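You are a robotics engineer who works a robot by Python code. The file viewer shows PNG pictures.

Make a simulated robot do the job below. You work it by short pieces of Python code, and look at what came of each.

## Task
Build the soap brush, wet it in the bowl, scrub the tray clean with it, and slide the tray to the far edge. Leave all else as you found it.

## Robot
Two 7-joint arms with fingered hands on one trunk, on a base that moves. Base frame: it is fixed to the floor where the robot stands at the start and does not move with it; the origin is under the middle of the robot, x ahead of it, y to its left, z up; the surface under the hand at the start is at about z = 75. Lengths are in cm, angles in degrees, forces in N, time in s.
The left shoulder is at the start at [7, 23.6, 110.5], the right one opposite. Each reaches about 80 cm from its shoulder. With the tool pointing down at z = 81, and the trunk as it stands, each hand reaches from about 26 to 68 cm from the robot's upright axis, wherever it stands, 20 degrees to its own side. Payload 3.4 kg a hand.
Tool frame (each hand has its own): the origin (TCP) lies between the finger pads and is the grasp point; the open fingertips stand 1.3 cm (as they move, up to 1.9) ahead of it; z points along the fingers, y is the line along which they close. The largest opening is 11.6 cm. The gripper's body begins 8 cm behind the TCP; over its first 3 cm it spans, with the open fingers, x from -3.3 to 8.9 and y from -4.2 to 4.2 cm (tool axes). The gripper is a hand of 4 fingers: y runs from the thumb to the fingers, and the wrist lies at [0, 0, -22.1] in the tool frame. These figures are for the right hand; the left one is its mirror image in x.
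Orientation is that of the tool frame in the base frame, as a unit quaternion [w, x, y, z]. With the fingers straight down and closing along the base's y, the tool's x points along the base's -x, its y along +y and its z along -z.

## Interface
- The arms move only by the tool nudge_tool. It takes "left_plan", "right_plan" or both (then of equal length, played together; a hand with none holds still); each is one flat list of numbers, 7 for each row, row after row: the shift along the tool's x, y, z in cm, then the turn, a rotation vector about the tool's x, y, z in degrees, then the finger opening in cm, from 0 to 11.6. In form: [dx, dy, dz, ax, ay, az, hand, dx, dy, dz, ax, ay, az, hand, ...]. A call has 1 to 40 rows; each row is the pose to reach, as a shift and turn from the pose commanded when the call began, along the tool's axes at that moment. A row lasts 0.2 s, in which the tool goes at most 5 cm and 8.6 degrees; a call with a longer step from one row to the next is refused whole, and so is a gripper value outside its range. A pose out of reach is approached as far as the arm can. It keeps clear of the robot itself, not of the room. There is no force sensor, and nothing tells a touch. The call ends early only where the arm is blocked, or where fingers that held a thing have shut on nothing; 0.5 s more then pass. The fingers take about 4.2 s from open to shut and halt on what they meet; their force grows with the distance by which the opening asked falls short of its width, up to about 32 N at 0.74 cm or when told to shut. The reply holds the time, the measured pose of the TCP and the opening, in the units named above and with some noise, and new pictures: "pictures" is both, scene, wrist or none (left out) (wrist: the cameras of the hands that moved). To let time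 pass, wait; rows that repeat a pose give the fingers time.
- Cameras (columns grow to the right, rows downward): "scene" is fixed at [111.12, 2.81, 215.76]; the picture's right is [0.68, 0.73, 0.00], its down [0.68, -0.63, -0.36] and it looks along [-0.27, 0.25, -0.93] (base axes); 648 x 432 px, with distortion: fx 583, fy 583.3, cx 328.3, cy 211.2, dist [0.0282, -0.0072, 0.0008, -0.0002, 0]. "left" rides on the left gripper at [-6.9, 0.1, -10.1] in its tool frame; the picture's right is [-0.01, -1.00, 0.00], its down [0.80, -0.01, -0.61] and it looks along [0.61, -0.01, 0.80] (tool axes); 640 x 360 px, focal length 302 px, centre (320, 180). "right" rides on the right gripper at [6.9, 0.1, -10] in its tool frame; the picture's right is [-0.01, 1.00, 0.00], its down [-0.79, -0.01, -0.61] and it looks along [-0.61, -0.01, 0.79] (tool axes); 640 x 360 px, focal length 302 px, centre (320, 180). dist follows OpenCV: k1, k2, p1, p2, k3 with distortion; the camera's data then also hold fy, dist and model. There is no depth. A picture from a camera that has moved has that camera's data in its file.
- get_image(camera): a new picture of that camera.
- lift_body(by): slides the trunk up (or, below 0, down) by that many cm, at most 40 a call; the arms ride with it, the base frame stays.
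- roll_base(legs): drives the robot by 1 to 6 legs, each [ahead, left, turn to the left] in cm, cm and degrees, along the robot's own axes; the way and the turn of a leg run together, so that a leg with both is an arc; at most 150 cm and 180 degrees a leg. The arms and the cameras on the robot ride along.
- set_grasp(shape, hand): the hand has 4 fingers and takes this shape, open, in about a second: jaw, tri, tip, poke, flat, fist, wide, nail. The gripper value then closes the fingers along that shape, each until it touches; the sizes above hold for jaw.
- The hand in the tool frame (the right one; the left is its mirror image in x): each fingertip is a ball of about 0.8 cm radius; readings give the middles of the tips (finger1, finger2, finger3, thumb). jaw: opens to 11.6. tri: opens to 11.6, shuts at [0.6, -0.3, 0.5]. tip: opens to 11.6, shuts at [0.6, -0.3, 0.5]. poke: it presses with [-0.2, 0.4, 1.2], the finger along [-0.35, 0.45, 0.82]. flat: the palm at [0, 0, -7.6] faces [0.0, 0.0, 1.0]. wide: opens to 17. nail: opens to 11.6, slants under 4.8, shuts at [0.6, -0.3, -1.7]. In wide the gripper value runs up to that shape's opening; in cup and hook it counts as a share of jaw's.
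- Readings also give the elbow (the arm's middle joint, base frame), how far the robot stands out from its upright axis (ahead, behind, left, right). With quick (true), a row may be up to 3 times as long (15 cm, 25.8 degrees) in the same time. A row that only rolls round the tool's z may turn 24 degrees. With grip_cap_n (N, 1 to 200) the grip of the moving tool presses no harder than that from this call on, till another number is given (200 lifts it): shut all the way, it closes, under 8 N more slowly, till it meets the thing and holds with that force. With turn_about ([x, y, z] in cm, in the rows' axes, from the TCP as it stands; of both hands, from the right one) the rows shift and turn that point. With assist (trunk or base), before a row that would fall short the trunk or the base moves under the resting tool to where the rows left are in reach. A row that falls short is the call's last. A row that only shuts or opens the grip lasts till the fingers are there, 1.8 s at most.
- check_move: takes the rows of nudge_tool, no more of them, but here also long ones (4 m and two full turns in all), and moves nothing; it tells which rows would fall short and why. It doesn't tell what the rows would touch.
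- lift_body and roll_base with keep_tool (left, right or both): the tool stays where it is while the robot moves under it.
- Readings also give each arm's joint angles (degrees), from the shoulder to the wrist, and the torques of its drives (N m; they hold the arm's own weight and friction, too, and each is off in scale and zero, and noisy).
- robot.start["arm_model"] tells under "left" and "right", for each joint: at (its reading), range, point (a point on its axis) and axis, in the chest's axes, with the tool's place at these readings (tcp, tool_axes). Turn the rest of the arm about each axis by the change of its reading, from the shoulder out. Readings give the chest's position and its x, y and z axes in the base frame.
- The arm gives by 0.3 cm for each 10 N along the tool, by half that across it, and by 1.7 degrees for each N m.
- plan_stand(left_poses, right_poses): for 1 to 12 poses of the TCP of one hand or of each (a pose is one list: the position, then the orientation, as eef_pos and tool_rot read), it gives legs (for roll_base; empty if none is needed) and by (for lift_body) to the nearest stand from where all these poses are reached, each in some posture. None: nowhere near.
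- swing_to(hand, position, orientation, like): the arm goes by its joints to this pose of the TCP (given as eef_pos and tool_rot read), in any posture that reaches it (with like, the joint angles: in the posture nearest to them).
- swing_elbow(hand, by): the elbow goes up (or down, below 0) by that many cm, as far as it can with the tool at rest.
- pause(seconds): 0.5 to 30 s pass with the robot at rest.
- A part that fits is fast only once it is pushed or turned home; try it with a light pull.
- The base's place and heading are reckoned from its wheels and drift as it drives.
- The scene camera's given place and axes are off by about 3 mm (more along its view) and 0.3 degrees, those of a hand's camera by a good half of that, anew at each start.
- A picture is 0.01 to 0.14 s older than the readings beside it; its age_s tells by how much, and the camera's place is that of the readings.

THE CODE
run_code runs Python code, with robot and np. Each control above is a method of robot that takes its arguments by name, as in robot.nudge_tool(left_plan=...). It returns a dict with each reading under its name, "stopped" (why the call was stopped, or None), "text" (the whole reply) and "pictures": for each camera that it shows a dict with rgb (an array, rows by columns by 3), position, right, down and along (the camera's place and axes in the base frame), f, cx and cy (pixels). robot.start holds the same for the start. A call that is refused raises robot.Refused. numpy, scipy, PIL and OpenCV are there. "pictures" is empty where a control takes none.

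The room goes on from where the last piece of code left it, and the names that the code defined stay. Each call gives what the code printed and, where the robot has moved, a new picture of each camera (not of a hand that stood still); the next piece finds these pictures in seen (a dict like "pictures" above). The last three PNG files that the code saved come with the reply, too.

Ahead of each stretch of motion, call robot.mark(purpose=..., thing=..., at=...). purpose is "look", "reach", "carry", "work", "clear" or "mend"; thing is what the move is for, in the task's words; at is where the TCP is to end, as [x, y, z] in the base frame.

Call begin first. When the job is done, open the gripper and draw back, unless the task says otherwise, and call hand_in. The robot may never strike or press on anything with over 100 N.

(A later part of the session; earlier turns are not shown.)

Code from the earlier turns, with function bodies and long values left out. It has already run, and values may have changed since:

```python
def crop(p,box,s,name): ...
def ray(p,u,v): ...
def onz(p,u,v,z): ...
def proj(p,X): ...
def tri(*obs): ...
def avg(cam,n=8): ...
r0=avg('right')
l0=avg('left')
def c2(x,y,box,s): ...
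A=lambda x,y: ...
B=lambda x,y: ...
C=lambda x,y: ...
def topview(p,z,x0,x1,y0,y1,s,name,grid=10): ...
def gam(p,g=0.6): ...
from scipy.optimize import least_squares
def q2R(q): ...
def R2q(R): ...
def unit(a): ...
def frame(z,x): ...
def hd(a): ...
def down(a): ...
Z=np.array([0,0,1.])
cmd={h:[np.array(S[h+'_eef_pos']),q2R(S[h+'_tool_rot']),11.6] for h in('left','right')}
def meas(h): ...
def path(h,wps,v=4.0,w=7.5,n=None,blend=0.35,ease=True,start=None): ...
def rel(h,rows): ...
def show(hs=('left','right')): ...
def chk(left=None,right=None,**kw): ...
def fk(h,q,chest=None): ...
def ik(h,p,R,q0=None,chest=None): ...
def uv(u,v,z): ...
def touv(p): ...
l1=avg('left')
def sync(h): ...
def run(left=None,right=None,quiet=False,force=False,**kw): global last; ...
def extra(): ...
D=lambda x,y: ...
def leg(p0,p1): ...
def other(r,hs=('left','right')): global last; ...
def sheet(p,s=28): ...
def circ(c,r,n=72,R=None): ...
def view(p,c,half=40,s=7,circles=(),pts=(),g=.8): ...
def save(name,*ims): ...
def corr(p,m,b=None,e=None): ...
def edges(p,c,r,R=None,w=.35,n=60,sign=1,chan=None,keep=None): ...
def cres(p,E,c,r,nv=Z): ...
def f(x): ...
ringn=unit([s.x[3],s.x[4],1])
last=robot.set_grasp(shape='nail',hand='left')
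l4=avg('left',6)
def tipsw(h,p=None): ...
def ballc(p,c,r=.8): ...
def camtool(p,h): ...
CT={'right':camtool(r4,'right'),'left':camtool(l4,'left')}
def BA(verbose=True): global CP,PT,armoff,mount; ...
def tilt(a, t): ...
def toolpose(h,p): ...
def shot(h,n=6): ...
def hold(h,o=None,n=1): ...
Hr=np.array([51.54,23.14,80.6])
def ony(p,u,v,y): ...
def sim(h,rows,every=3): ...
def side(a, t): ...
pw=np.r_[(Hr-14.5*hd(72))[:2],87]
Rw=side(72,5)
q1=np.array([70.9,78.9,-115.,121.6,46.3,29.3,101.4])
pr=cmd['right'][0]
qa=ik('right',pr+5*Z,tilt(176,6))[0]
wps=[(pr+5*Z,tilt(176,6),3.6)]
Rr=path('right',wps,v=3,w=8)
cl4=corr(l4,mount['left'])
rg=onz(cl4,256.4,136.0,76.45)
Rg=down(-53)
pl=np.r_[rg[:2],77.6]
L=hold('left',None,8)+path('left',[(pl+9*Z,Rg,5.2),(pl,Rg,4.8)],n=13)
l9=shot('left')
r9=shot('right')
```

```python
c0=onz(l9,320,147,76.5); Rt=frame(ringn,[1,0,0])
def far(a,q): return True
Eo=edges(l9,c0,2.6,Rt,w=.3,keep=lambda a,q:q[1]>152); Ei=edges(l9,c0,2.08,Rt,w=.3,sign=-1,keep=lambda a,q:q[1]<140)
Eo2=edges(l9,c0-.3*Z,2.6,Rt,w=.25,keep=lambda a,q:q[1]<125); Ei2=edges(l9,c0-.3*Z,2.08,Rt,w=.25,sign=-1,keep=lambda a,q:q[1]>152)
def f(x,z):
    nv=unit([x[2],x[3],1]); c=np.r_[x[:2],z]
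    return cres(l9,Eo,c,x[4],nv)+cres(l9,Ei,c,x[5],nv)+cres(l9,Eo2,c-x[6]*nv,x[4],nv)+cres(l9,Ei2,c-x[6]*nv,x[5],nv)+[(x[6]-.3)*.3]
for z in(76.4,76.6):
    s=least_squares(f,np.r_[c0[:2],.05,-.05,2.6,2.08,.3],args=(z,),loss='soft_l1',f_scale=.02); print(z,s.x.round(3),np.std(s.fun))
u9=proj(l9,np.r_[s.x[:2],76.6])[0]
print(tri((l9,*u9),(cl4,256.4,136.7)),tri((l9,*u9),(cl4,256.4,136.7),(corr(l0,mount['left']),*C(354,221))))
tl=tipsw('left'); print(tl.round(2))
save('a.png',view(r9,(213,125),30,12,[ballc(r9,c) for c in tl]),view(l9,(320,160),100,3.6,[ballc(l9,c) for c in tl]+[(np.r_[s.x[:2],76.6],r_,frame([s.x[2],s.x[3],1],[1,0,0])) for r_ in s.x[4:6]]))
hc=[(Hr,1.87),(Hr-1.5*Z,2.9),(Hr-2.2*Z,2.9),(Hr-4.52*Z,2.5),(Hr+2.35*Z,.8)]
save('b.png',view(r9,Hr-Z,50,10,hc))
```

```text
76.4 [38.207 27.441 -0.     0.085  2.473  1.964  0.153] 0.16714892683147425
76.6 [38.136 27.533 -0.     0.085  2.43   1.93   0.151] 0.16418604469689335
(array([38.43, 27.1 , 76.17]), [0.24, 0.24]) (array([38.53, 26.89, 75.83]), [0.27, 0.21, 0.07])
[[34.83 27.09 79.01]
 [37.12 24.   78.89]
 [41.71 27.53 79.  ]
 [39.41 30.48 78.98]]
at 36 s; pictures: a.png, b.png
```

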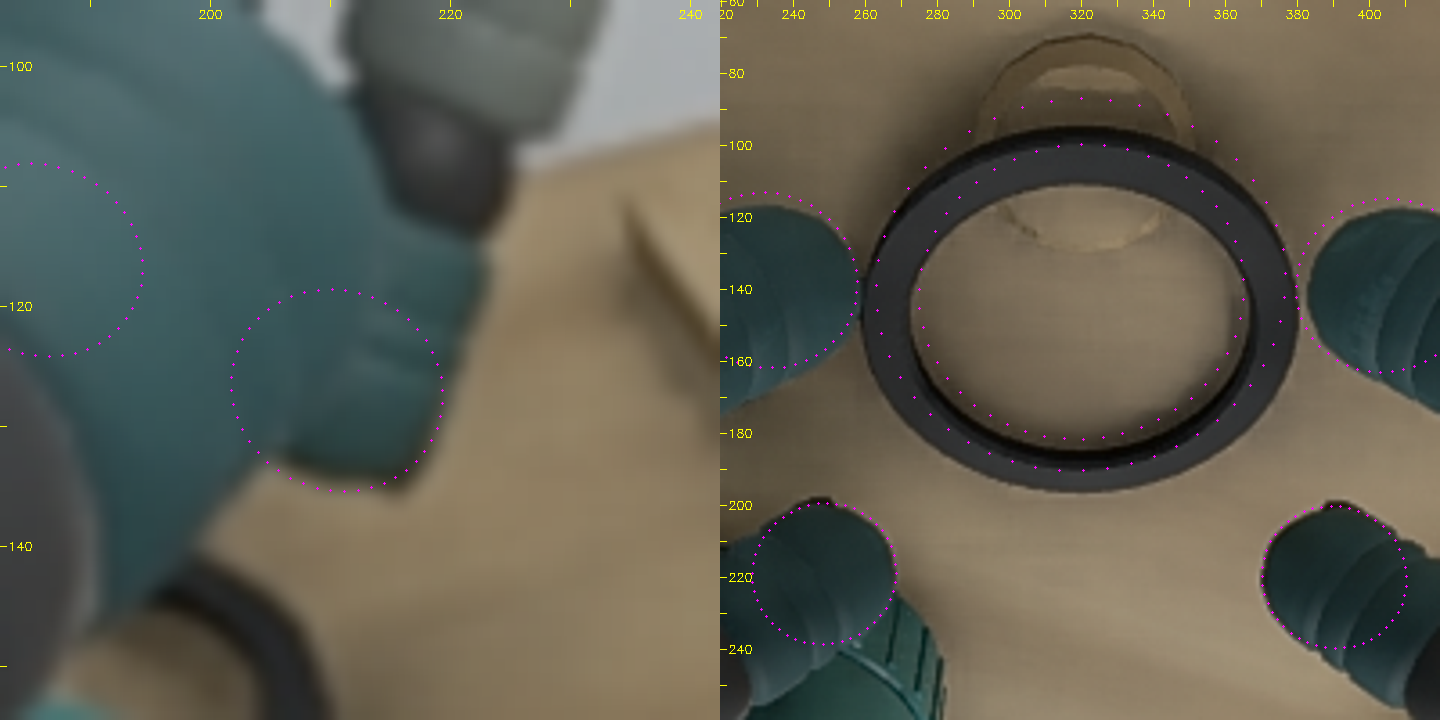

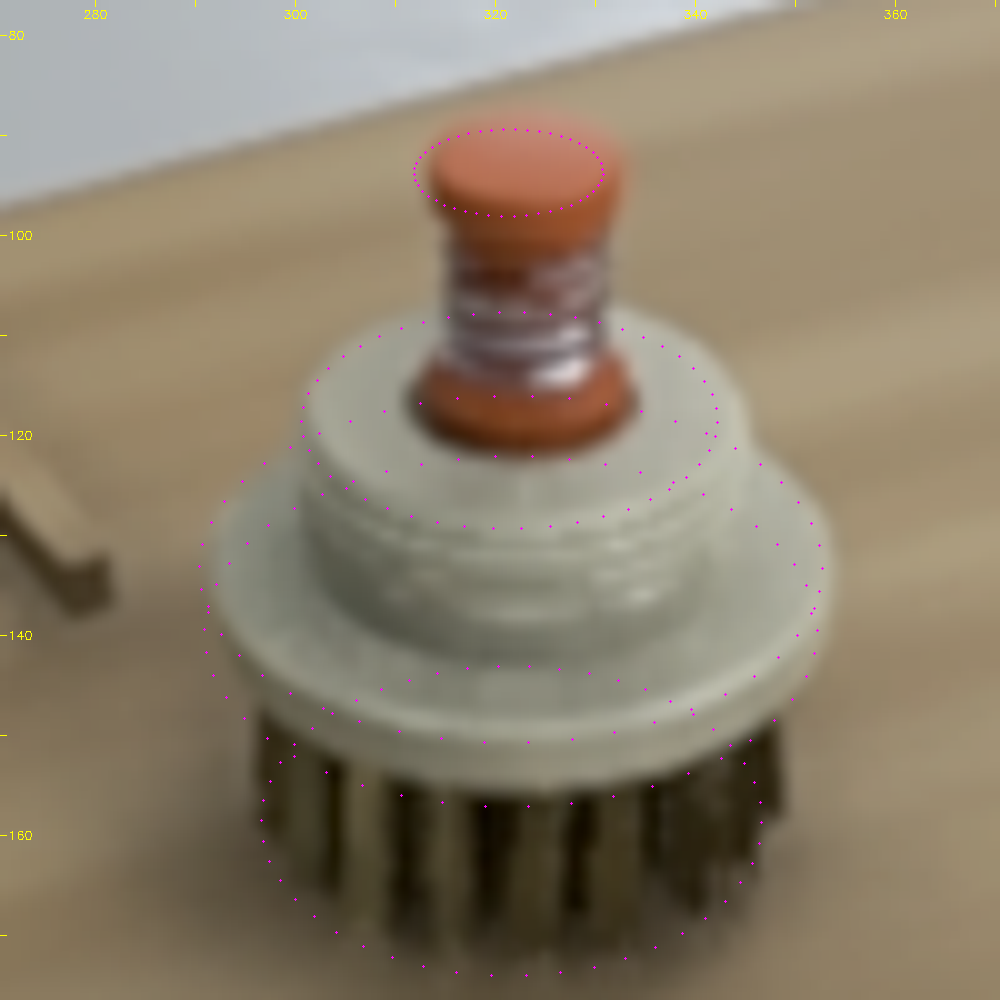

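```python
def onpl(p,u,v,c,n):
    o,d=ray(p,u,v); return o+d*((c-o)@n)/(d@n)
for z in(76.4,76.55):
    c=np.array([38.45,27.05,z]); P=[onpl(l9,*q,c,ringn) for q in[(320,99.5),(320,196.3),(320,111),(320,187.6),(259,146),(380.7,146)]]
    print(z,((P[0]+P[1])/2).round(2),((P[2]+P[3])/2).round(2),np.linalg.norm(P[0]-P[1]),np.linalg.norm(P[2]-P[3]),np.linalg.norm(P[4]-P[5]))
Pl,Rl_=meas('left')
X=tri((l9,459,164),(r9,218,110.5)); print('DIP',X,Rl_.inv().apply(X[0]-Pl))
X=tri((l9,408,139),(r9,211.5,125.5)); print('tip',X,Rl_.inv().apply(X[0]-Pl))
for q in[(216.3,135.7),(206,132.5)]: print('corner',Rl_.inv().apply(onpl(r9,*q,X[0]+Rl_.apply([.3,0,0]),Rl_.apply([1,0,0]))-X[0]))
save('a.png',view(l9,(245,222),45,8,g=.45),view(r9,(440,200),45,8,g=.5))
```

```text
76.4 [38.52 27.01 76.39] [38.49 27.05 76.4 ] 5.279109185083434 4.182604684588581 5.322316476511567
76.55 [38.46 27.09 76.55] [38.43 27.13 76.56] 5.206481314553838 4.125062083960601 5.249094177365748
DIP (array([42.37, 30.94, 78.6 ]), [0.28, 0.28]) [-0.48504806 -5.49088781 -0.96761536]
tip (array([41.13, 30.25, 77.26]), [0.52, 0.52]) [-0.66734306 -4.08215723  0.37087137]
corner [ 0.3        -0.57051456  1.07447624]
corner [0.3        0.50883797 0.07187996]
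at 36 s; pictures: a.png
```

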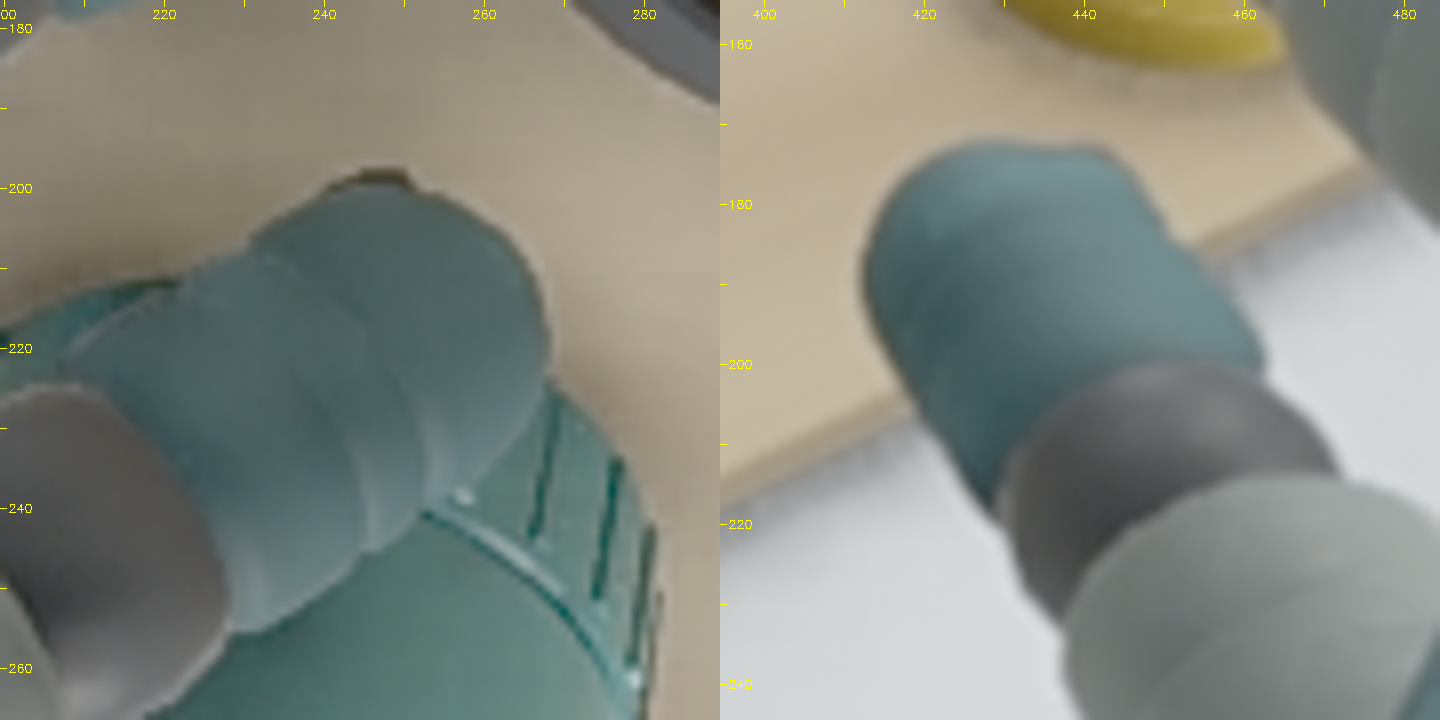

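```python
pl=np.array([38.46+.15,27.09-.14,76.15])
run(left=path('left',[(pl+.7*Z,Rg,5.3),(pl,Rg,5.3)],v=.45,ease=False),grip_cap_n=8); print(last['left_fingertips'])
l10=shot('left',4); r10=shot('right',4); tl=tipsw('left'); print(tl.round(2),tl.mean(0))
rc=np.array([38.46,27.09,76.55])
save('a.png',view(r10,(213,145),30,12,[ballc(r10,c) for c in tl]),view(l10,(320,170),100,3.6,[ballc(l10,c) for c in tl]+[(rc,2.62,Rt),(rc,2.07,Rt)]))
```

```text
left pos [38.44 27.1  76.21] err [-0.17  0.15  0.06] rot err [ 0.3  0.3 -0.2] open 5.28 
  q [105.9, 19.2, -128.8, 112.3, -87.5, 54.0, 111.4] tq [10.54, -0.1, 3.93, -0.22, -0.03, 0.01, 0.05] elbow [28.84, 49.79, 116.32]
t 37.1 stopped None chest [3.56, 12.94, 110.68]
[[-1.86, 3.2, -1.13], [1.91, 3.27, -1.03], [1.89, -3.3, -0.89], [-1.83, -3.34, -1.01]]
[[34.77 26.67 77.35]
 [36.97 23.61 77.23]
 [42.22 27.56 77.09]
 [40.02 30.56 77.23]] [38.49504096 27.09886676 77.22476929]
at 37 s; pictures: scene, left, a.png
```

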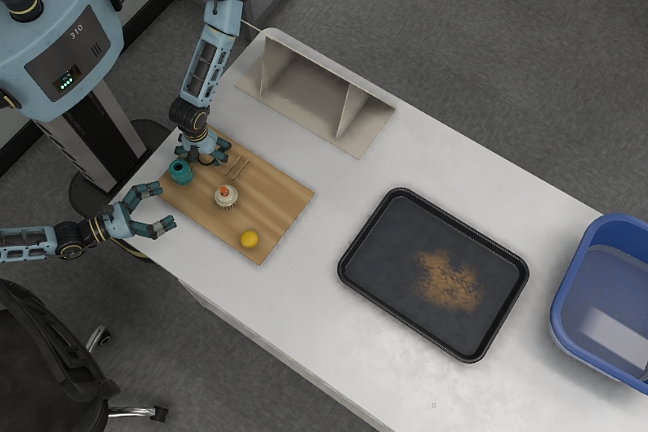

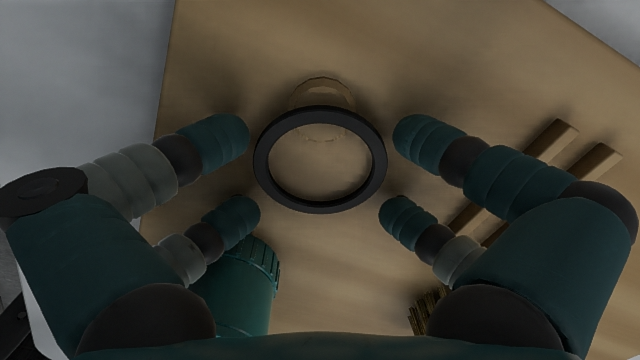

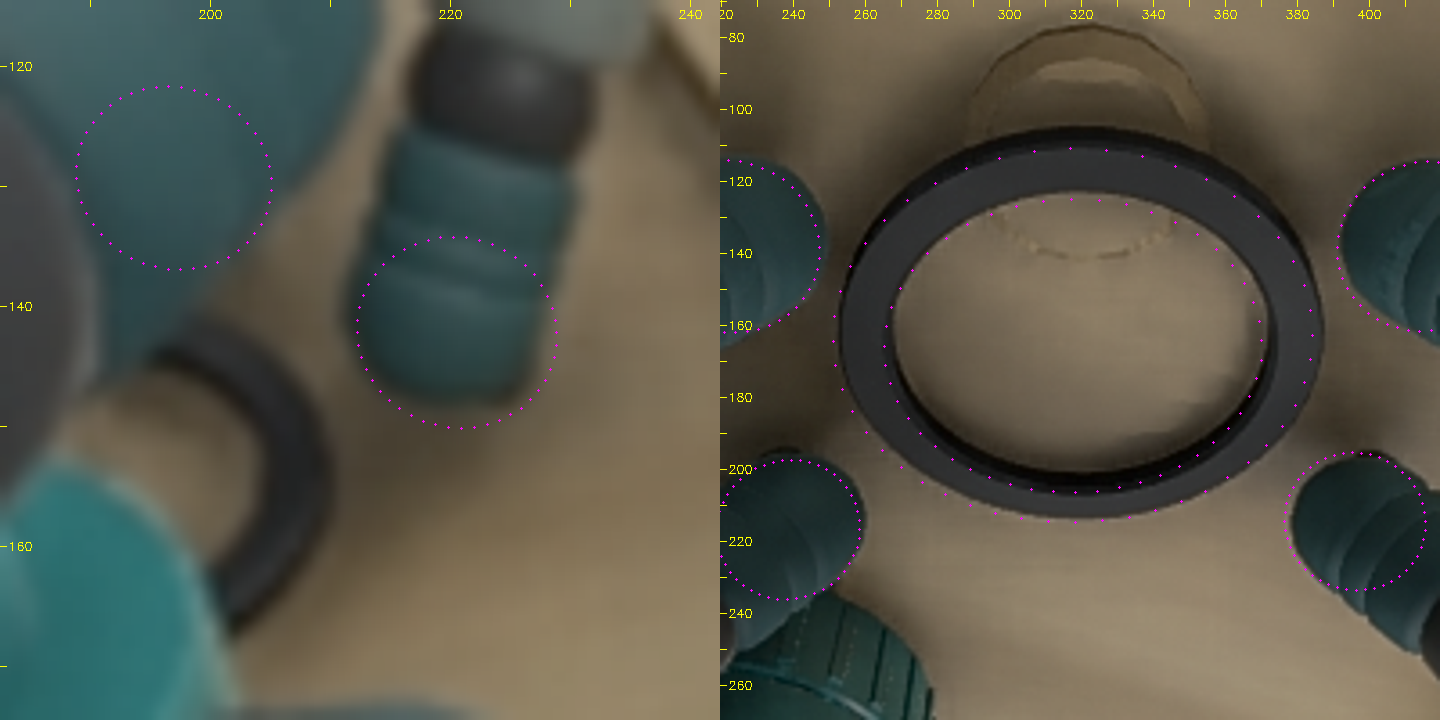

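```python
pl=pl+[.03,0,-.65]
run(left=path('left',[(pl,Rg,5.3)],v=.3,ease=False)); print(last['left_fingertips'])
l11=shot('left',6); r11=shot('right',4); tl=tipsw('left'); print(tl.round(2),tl.mean(0),l11['position']-l10['position'])
save('a.png',view(r11,(213,145),30,12,[ballc(r11,c) for c in tl]),view(l11,(320,170),100,3.6,[ballc(l11,c) for c in tl]+[(rc,2.62,Rt),(rc,2.07,Rt)]))
```

```text
left pos [38.55 27.03 75.77] err [-0.09  0.08  0.27] rot err [ 0.2 -0.1 -0.1] open 5.28 
  q [105.4, 19.1, -129.0, 111.9, -88.0, 53.7, 111.5] tq [8.14, -0.4, 2.82, -0.56, -0.1, -0.17, -0.05] elbow [28.88, 50.0, 116.44]
t 38.0 stopped None chest [3.44, 12.92, 110.59]
[[-1.86, 3.2, -1.13], [1.91, 3.33, -1.14], [1.89, -3.3, -0.89], [-1.83, -3.34, -1.01]]
[[34.87 26.59 76.89]
 [37.03 23.5  76.89]
 [42.32 27.49 76.67]
 [40.12 30.49 76.8 ]] [38.58663419 27.02076838 76.81254087] [-0.05002589 -0.08990321 -0.45019494]
at 38 s; pictures: scene, a.png
```

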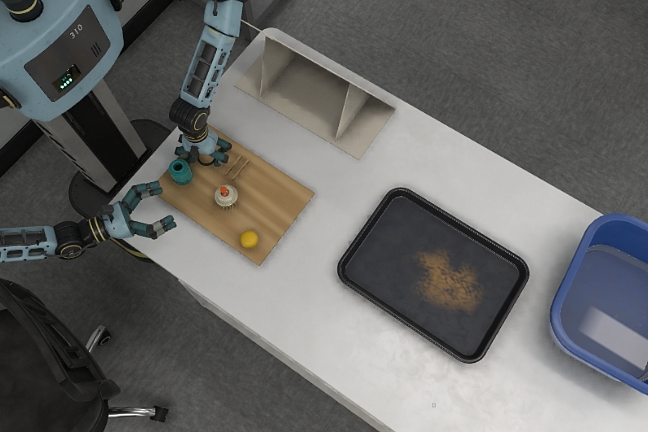

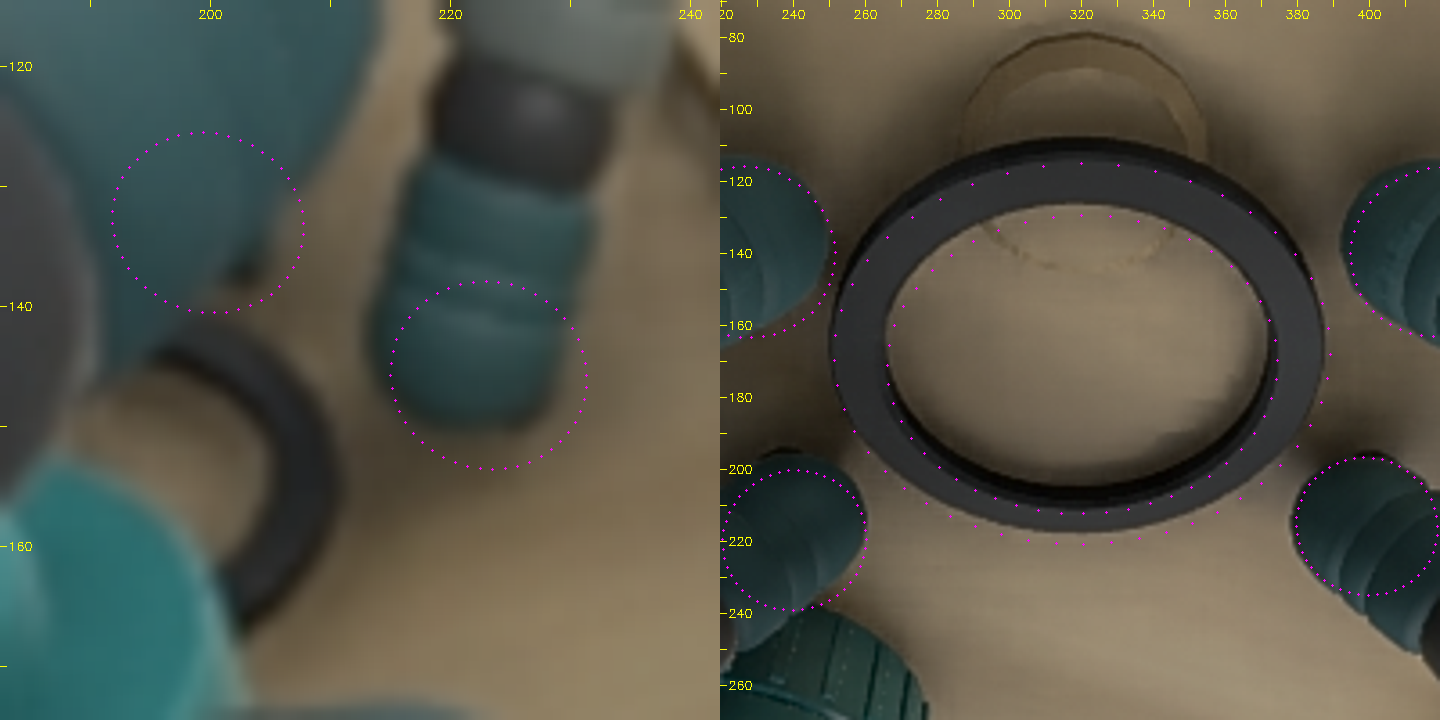

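```python
run(left=[(pl-.15*Z,Rg,4.9),(pl-.3*Z,Rg,4.5),(pl-.42*Z,Rg,3.0)],grip_cap_n=8); print(last['left_fingertips'])
l12=shot('left',4); r12=shot('right',4); tl=tipsw('left'); print(tl.round(2),tl.mean(0))
save('a.png',view(r12,(213,145),30,12),view(l12,(320,170),100,3.6,[ballc(l12,c) for c in tl],g=.6))
```

```text
left pos [38.62 26.97 75.43] err [-0.02  0.02  0.35] rot err [ 0.5 -0.4 -0.1] open 4.5 
  q [105.0, 18.6, -129.3, 111.6, -88.7, 53.5, 112.0] tq [6.28, -1.01, 2.52, 1.7, 0.64, -0.44, 0.08] elbow [29.13, 49.74, 115.77]
t 39.0 stopped None chest [3.52, 12.85, 110.63]
[[-1.9, 2.53, -1.5], [1.84, 2.42, -1.49], [1.84, -2.52, -1.39], [-1.96, -2.83, -1.38]]
[[35.45 26.96 76.91]
 [37.78 24.03 76.89]
 [41.73 27.   76.84]
 [39.7  30.22 76.84]] [38.66397664 27.05439854 76.87103017]
at 39 s; pictures: scene, left, a.png
```

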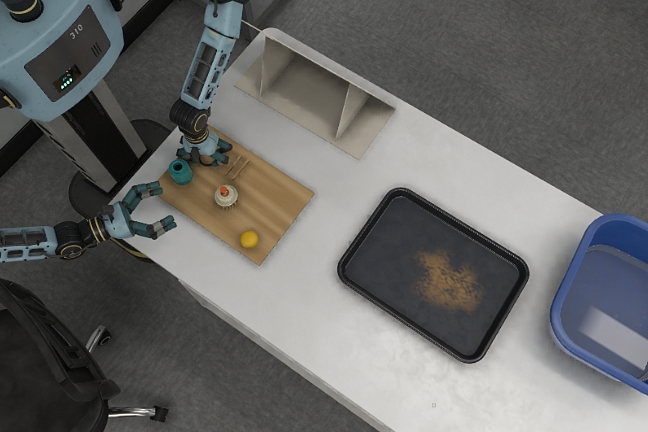

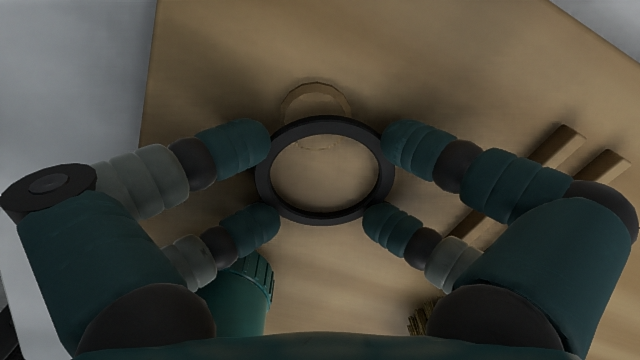

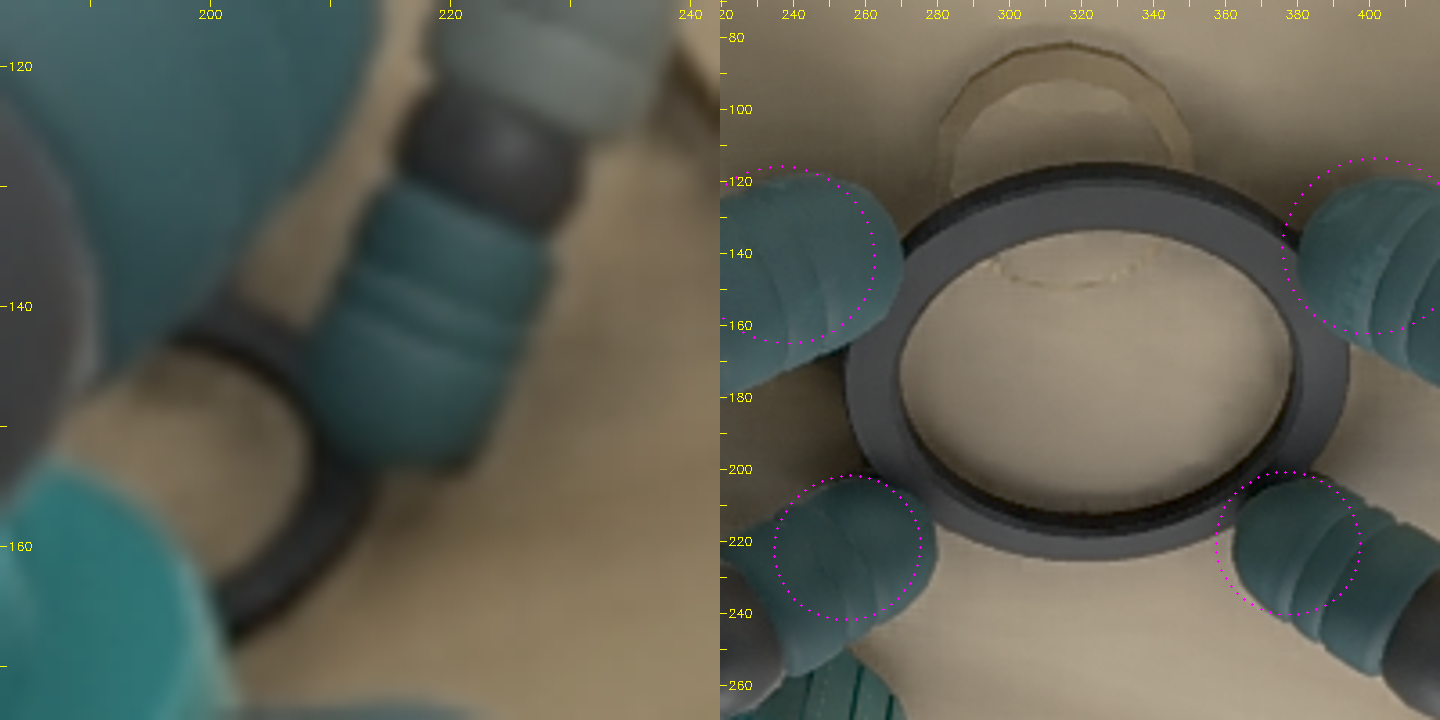

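```python
robot.mark(purpose='carry',thing='seal ring of the soap brush',at=[51.6,23.2,79])
pl=cmd['left'][0].copy()
run(left=[(pl+d*Z,Rg,3.0) for d in(.3,.7,1.3,2.0,2.6)]); print(last['left_fingertips'])
l13=shot('left',4); r13=shot('right',4); tl=tipsw('left'); print(tl.round(2),tl.mean(0))
save('a.png',view(r13,(213,135),30,12),view(l13,(320,170),100,3.6,g=.6))
```

```text
left pos [38.49 26.97 77.58] err [-0.15  0.02 -0.1 ] rot err [ 0.2  0.2 -0.1] open 3.12 
  q [107.5, 20.4, -127.4, 113.5, -85.9, 55.6, 110.8] tq [11.32, 0.67, 4.23, -0.6, 0.04, 0.14, -0.07] elbow [28.7, 50.38, 116.7]
t 40.6 stopped None chest [3.54, 12.84, 110.63]
[[-1.88, 2.29, -1.65], [1.92, 2.15, -1.7], [1.89, -2.42, -1.55], [-1.89, -2.44, -1.71]]
[[35.53 27.09 79.24]
 [37.93 24.14 79.27]
 [41.56 26.9  79.12]
 [39.31 29.94 79.3 ]] [38.58443616 27.01908512 79.23243872]
at 41 s; pictures: scene, left, a.png
```

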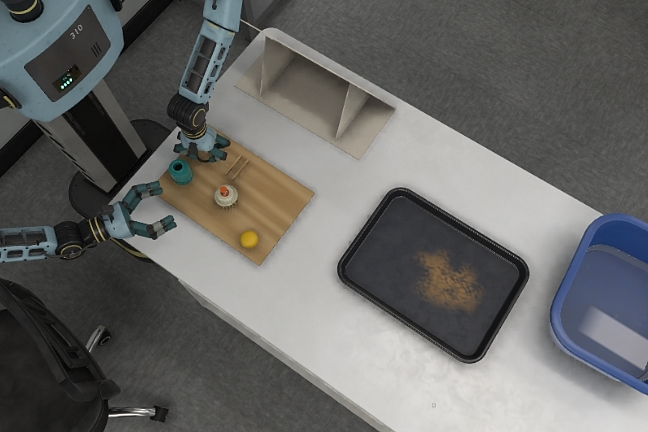

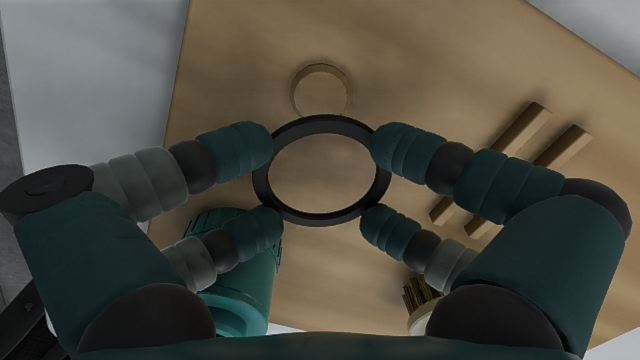

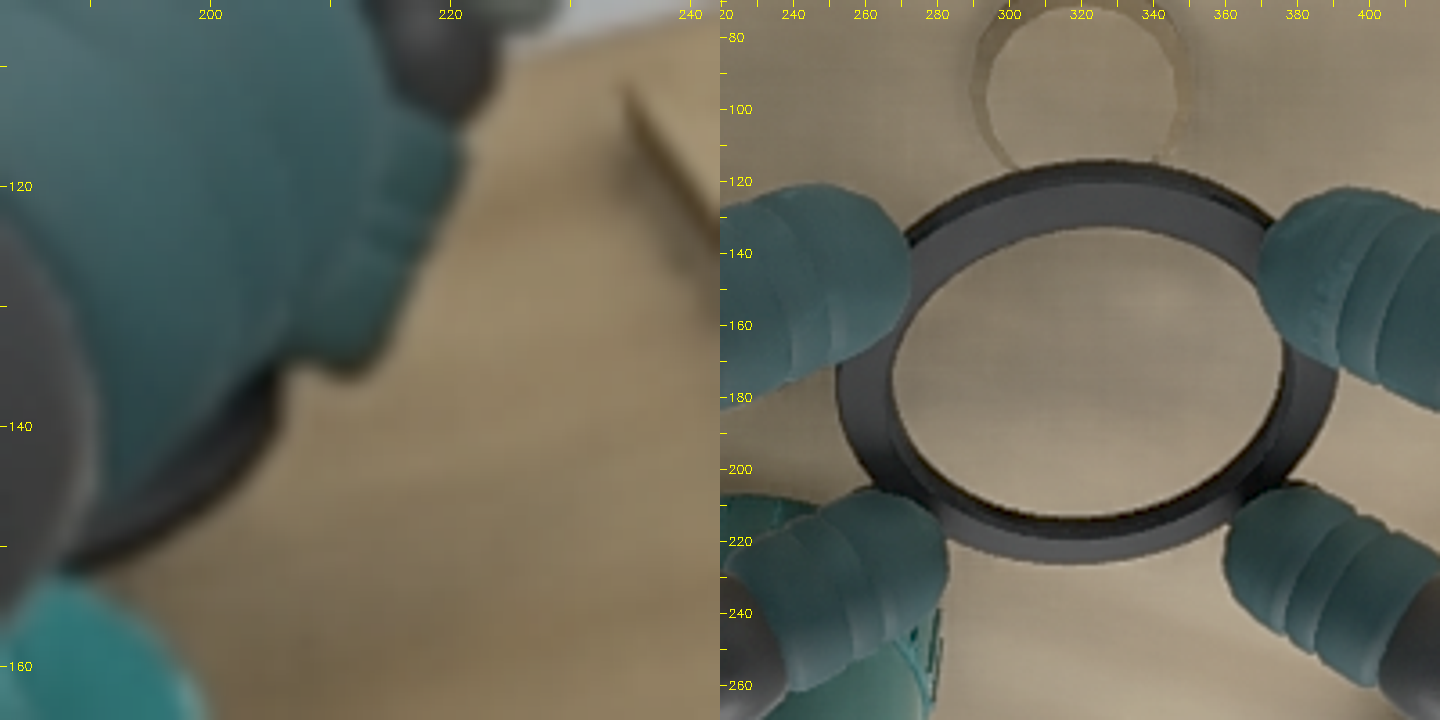

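```python
ct=corr(CT['left'],mount['left'])
def fitcirc(p,pts,r,c0,n0):
    R0=frame(n0,[1,0.01,0])
    f=lambda x:cres(p,pts,x[:3],r,R0.apply(unit([x[3],x[4],1])))+[x[3]*.1,x[4]*.1]
    s=least_squares(f,np.r_[c0,0,0]); return s.x[:3],R0.apply(unit([s.x[3],s.x[4],1])),np.std(s.fun)
cT,nT,e=fitcirc(ct,[(324,119.5),(319,226.3),(251.8,175),(391.2,172),(273,139),(373,134.5),(262,203),(380,200)],2.65,[0,0,-1],[0,0,1]); print(cT,nT,e)
Hl=onz(cl4,329.2,231.6,80.62); print(Hl)
off=Rg.apply([cT[0],cT[1],0]); ph=np.r_[(Hl-off)[:2],80.8]
run(left=path('left',[(np.r_[pl[:2]+[1,0],83.6],Rg,None),(ph+2.8*Z,Rg,None),(ph,Rg,None)],v=1.8,blend=.2)); print(last['left_fingertips'])
l14=shot('left',4); r14=shot('right',4)
hc=[(Hl,1.87),(Hl-1.45*Z,2.9)]
save('a.png',view(r14,Hr,50,7.2),view(l14,(320,160),90,4,hc,g=.6))
```

```text
[ 0.12937492 -0.12709814 -1.00823735] [-0.06742148  0.06949501  0.99530136] 0.014777406495384471
[51.63436697 23.34192003 80.62      ]
left pos [51.34 23.4  80.74] err [-0.12  0.03 -0.06] rot err [ 0.3  0.1 -0.1] open 2.98 
  q [100.9, 6.2, -118.8, 77.2, -72.1, 66.4, 88.8] tq [13.33, 1.56, 4.19, -1.06, -0.02, 0.04, 0.03] elbow [31.58, 43.78, 114.22]
t 44.2 stopped None chest [3.6, 12.84, 110.55]
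[[-1.88, 2.29, -1.65], [1.87, 2.36, -1.85], [1.93, -2.31, -1.67], [-1.9, -2.23, -1.72]]
at 44 s; pictures: scene, left, a.png
```

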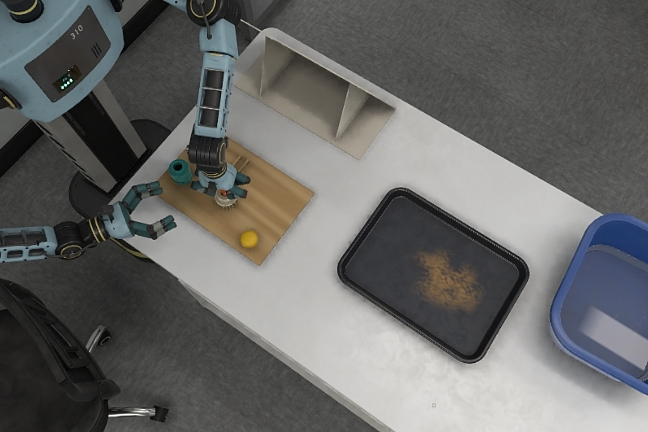

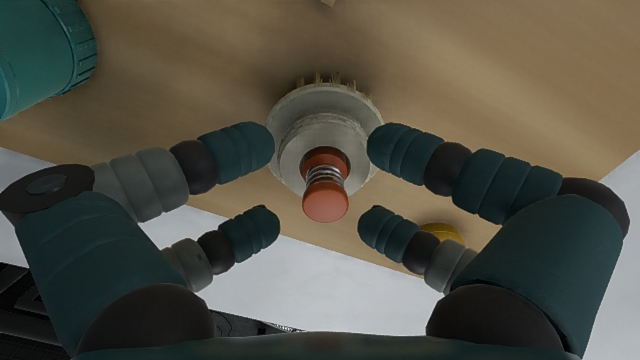

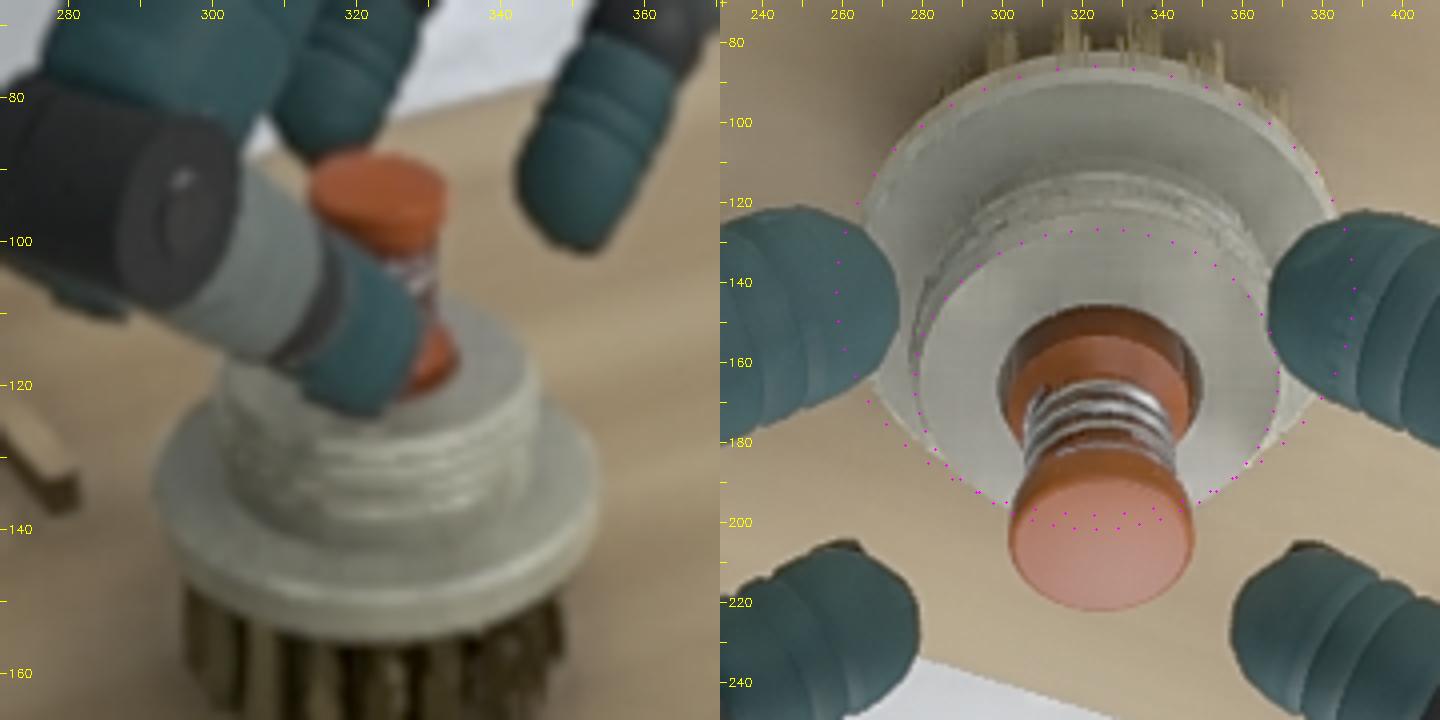

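```python
s14=corr(avg('scene',6),mount['scene'])
save('a.png',view(s14,(210,170),60,6),view(r14,(200,150),60,6))
crop(gam(r14,.8),(0,0,640,360),2,'b.png')
```

```text
at 44 s; pictures: a.png, b.png
```

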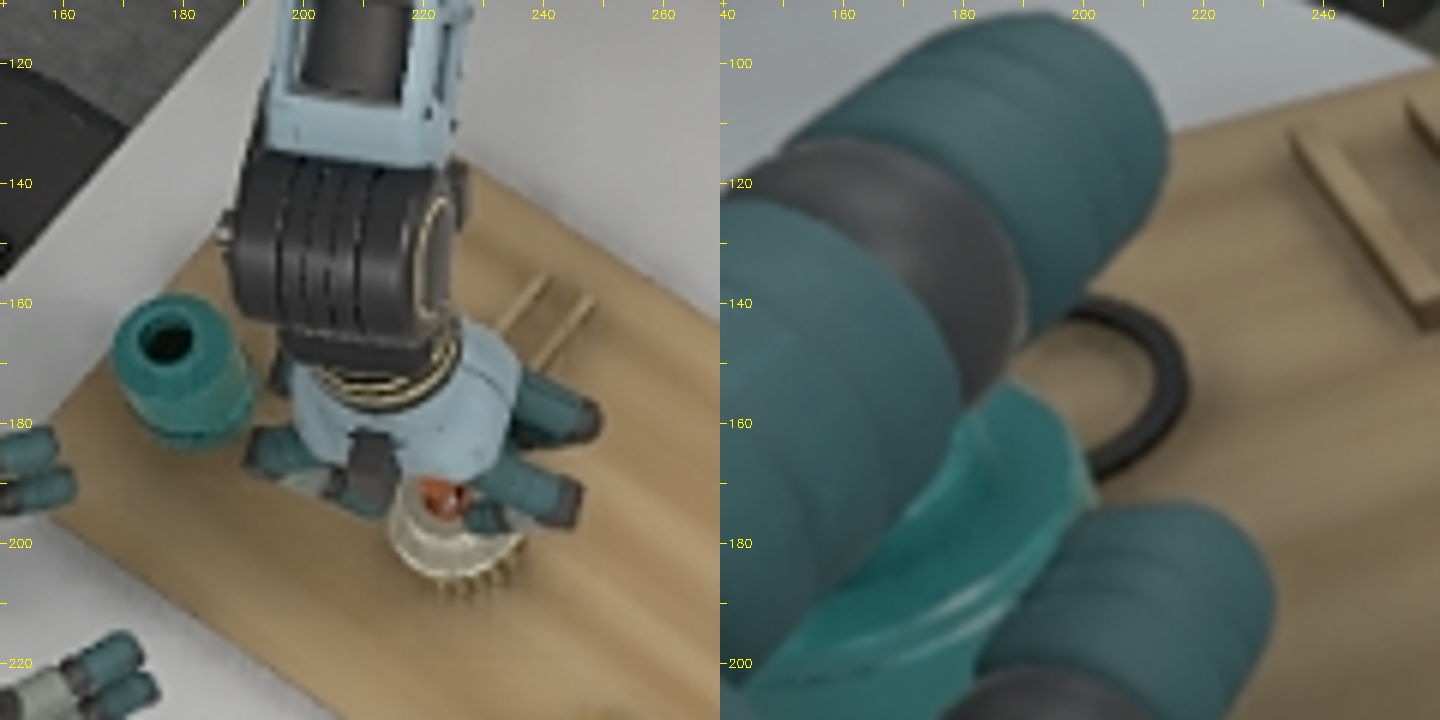

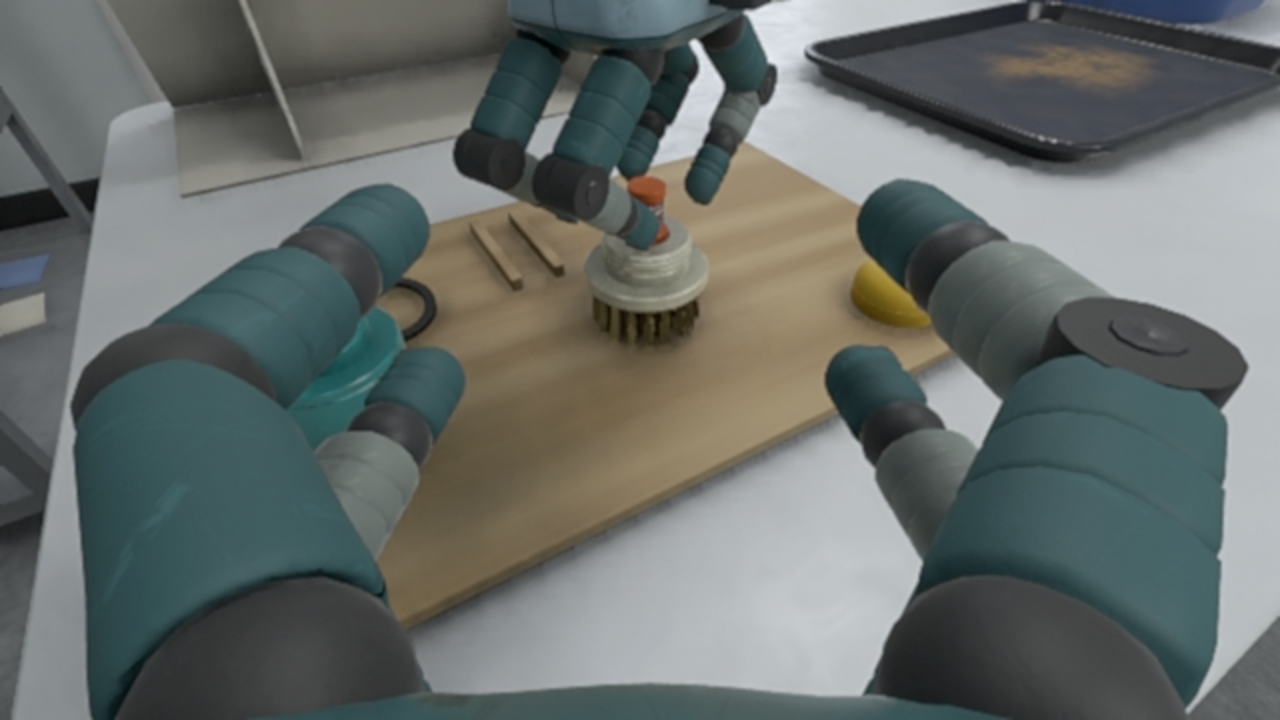

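```python
d1=onz(r14,217.6,153.5,76.4)-onz(r10,210.5,154.5,76.4); d2=onz(r14,199,138.7,76.4)-onz(r10,196,141,76.4); print(d1,d2)
rg=np.array([38.48,27.08,0])+[.55,.35,0]; pl=np.r_[rg[:2]+[.15,-.1],77.3]
robot.mark(purpose='mend',thing='seal ring of the soap brush',at=list(pl-2*Z))
run(left=path('left',[(ph+2.8*Z,Rg,3.6),(pl+6*Z+[1.5,0,0],Rg,5.3),(pl,Rg,5.3)],v=2.5,blend=.25)); print(last['left_fingertips'])
l15=shot('left',6)
save('a.png',view(l15,(320,150),100,6,g=.5))
```

```text
[ 0.68105627 -0.05364922  0.        ] [0.30243975 0.35331747 0.        ]
left pos [39.13 27.44 77.4 ] err [-0.05  0.11  0.1 ] rot err [ 0.3  0.1 -0.1] open 5.25 
  q [106.9, 20.6, -127.9, 112.2, -85.9, 55.3, 109.4] tq [10.52, 0.05, 4.14, -0.33, -0.04, 0.08, 0.04] elbow [28.42, 50.3, 116.59]
t 46.8 stopped None chest [3.45, 12.86, 110.77]
[[-1.94, 3.21, -1.13], [1.83, 3.27, -1.04], [1.88, -3.22, -1.14], [-1.89, -3.14, -1.01]]
at 47 s; pictures: scene, left, a.png
```

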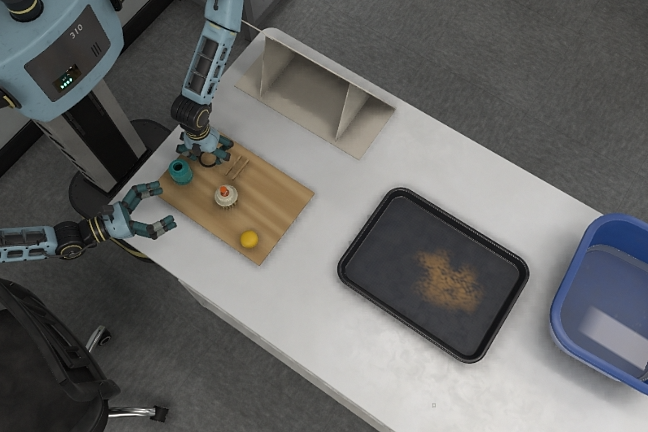

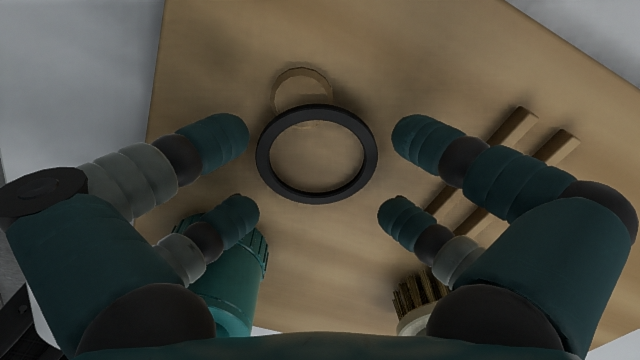

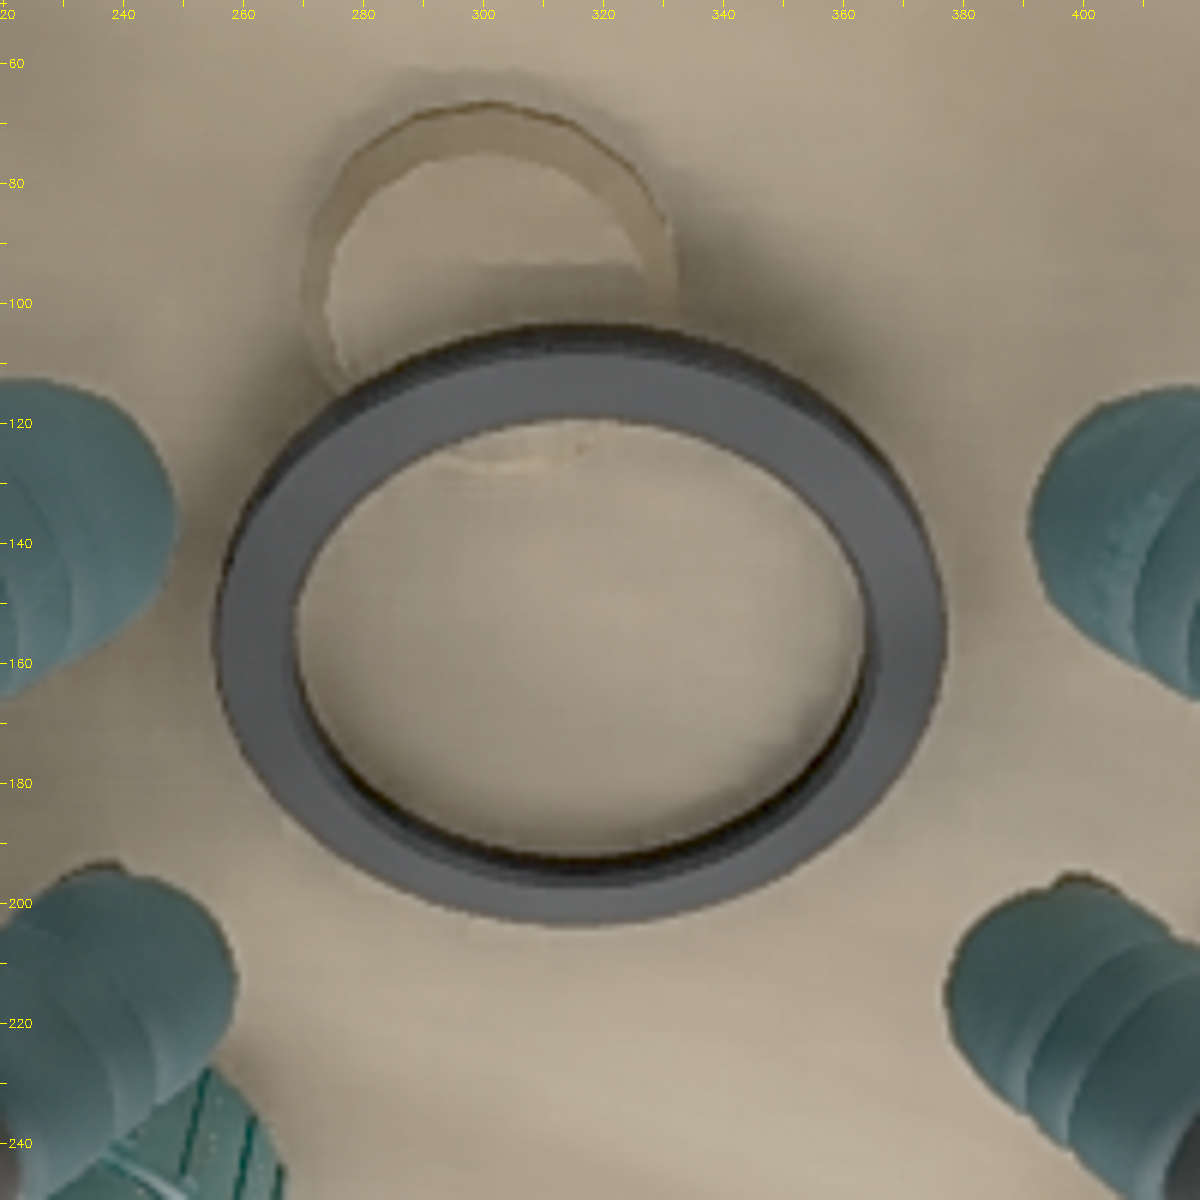

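```python
def fitring(p,c0,n0):
    x=np.r_[c0,n0[0]/n0[2],n0[1]/n0[2],2.1,.3]
    for it in range(3):
        nv=unit([x[3],x[4],1]); Rt=frame(nv,[1,0,0]); c=x[:3]; vc_=proj(p,c)[0][1]; w=.3 if it==0 else .15
        Eo=edges(p,c,2.65,Rt,w=w,keep=lambda a,q:q[1]>vc_+2); Ei=edges(p,c,x[5],Rt,w=w,sign=-1,keep=lambda a,q:q[1]<vc_-10)
        Eo2=edges(p,c-x[6]*nv,2.65,Rt,w=w,keep=lambda a,q:q[1]<vc_-18); Ei2=edges(p,c-x[6]*nv,x[5],Rt,w=w,sign=-1,keep=lambda a,q:q[1]>vc_)
        def f(x):
            nv=unit([x[3],x[4],1]); c=x[:3]
            return cres(p,Eo,c,2.65,nv)+cres(p,Ei,c,x[5],nv)+cres(p,Eo2,c-x[6]*nv,2.65,nv)+cres(p,Ei2,c-x[6]*nv,x[5],nv)
        s=least_squares(f,x,loss='soft_l1',f_scale=.02); x=s.x
    return x,np.std(s.fun)
x,e=fitring(l15,onz(l15,316,161,76.45),ringn); print(x.round(3),e)
x0,e=fitring(l10,np.array([38.48,27.08,76.48]),ringn); print(x0.round(3),e)
print('pad',onz(l15,301,102,76.35))
```

```text
[ 3.9264e+01  2.7192e+01  7.6525e+01  6.3000e-02 -5.0000e-02  2.0890e+00
  2.7400e-01] 0.006991996631308122
[ 3.8480e+01  2.7193e+01  7.6558e+01  4.7000e-02 -7.1000e-02  2.0840e+00
  2.7200e-01] 0.00784834191890397
pad [37.18813083 28.96433332 76.35      ]
at 47 s; pictures: none, as the robot has not moved
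```

```python
rn=unit([x[3],x[4],1]); rc=x[:3].copy(); Rg2=frame(-rn,hd(-53))
pl=rc-.72*rn+[.08,-.11,0]
run(left=path('left',[(pl+.7*Z,Rg2,5.3),(pl,Rg2,5.3)],v=.45,w=3,ease=False),grip_cap_n=5); print(last['left_fingertips'],tipsw('left').round(2))
run(left=[(pl-.2*rn,Rg2,4.9),(pl-.4*rn,Rg2,4.4),(pl-.62*rn,Rg2,0),(pl-.62*rn,Rg2,0),(pl-.62*rn,Rg2,0)],grip_cap_n=5); print(last['left_fingertips'])
l12=shot('left',4); r12=shot('right',4); tl=tipsw('left'); print(tl.round(2),tl.mean(0))
save('a.png',view(r12,(218,145),30,12),view(l12,(320,170),100,3.6,[ballc(l12,c) for c in tl],g=.6))
```

```text
left pos [39.28 27.28 76.11] err [-0.02  0.16  0.3 ] rot err [ 0.2 -0.   0. ] open 5.23 
  q [103.9, 16.6, -127.4, 106.3, -82.3, 58.6, 106.6] tq [9.67, 0.28, 3.01, 0.47, 0.18, -0.12, -0.01] elbow [29.33, 49.09, 115.42]
t 48.0 stopped None chest [3.41, 12.85, 110.79]
[[-1.94, 3.21, -1.13], [1.83, 3.27, -1.04], [1.88, -3.22, -1.14], [-1.89, -3.14, -1.01]] [[35.63 26.83 77.45]
 [37.83 23.8  77.06]
 [43.05 27.66 77.04]
 [40.72 30.62 77.21]]
left pos [39.22 27.24 75.38] err [-0.04  0.09  0.19] rot err [-0.  -0.  -0.1] open 3.39 
  q [103.2, 16.4, -127.9, 106.0, -83.0, 57.9, 106.8] tq [9.07, -0.16, 2.77, -0.36, 0.08, 0.24, -0.05] elbow [29.61, 48.5, 114.94]
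t 49.6 stopped None chest [3.41, 12.82, 110.77]
[[-1.92, 2.3, -1.73], [1.92, 2.35, -1.56], [1.84, -2.38, -1.79], [-1.83, -2.46, -1.56]]
[[36.34 27.31 77.3 ]
 [38.58 24.22 76.84]
 [42.33 27.11 76.97]
 [40.19 30.1  77.03]] [39.36336053 27.18480331 77.03356088]
at 50 s; pictures: scene, left, a.png
```

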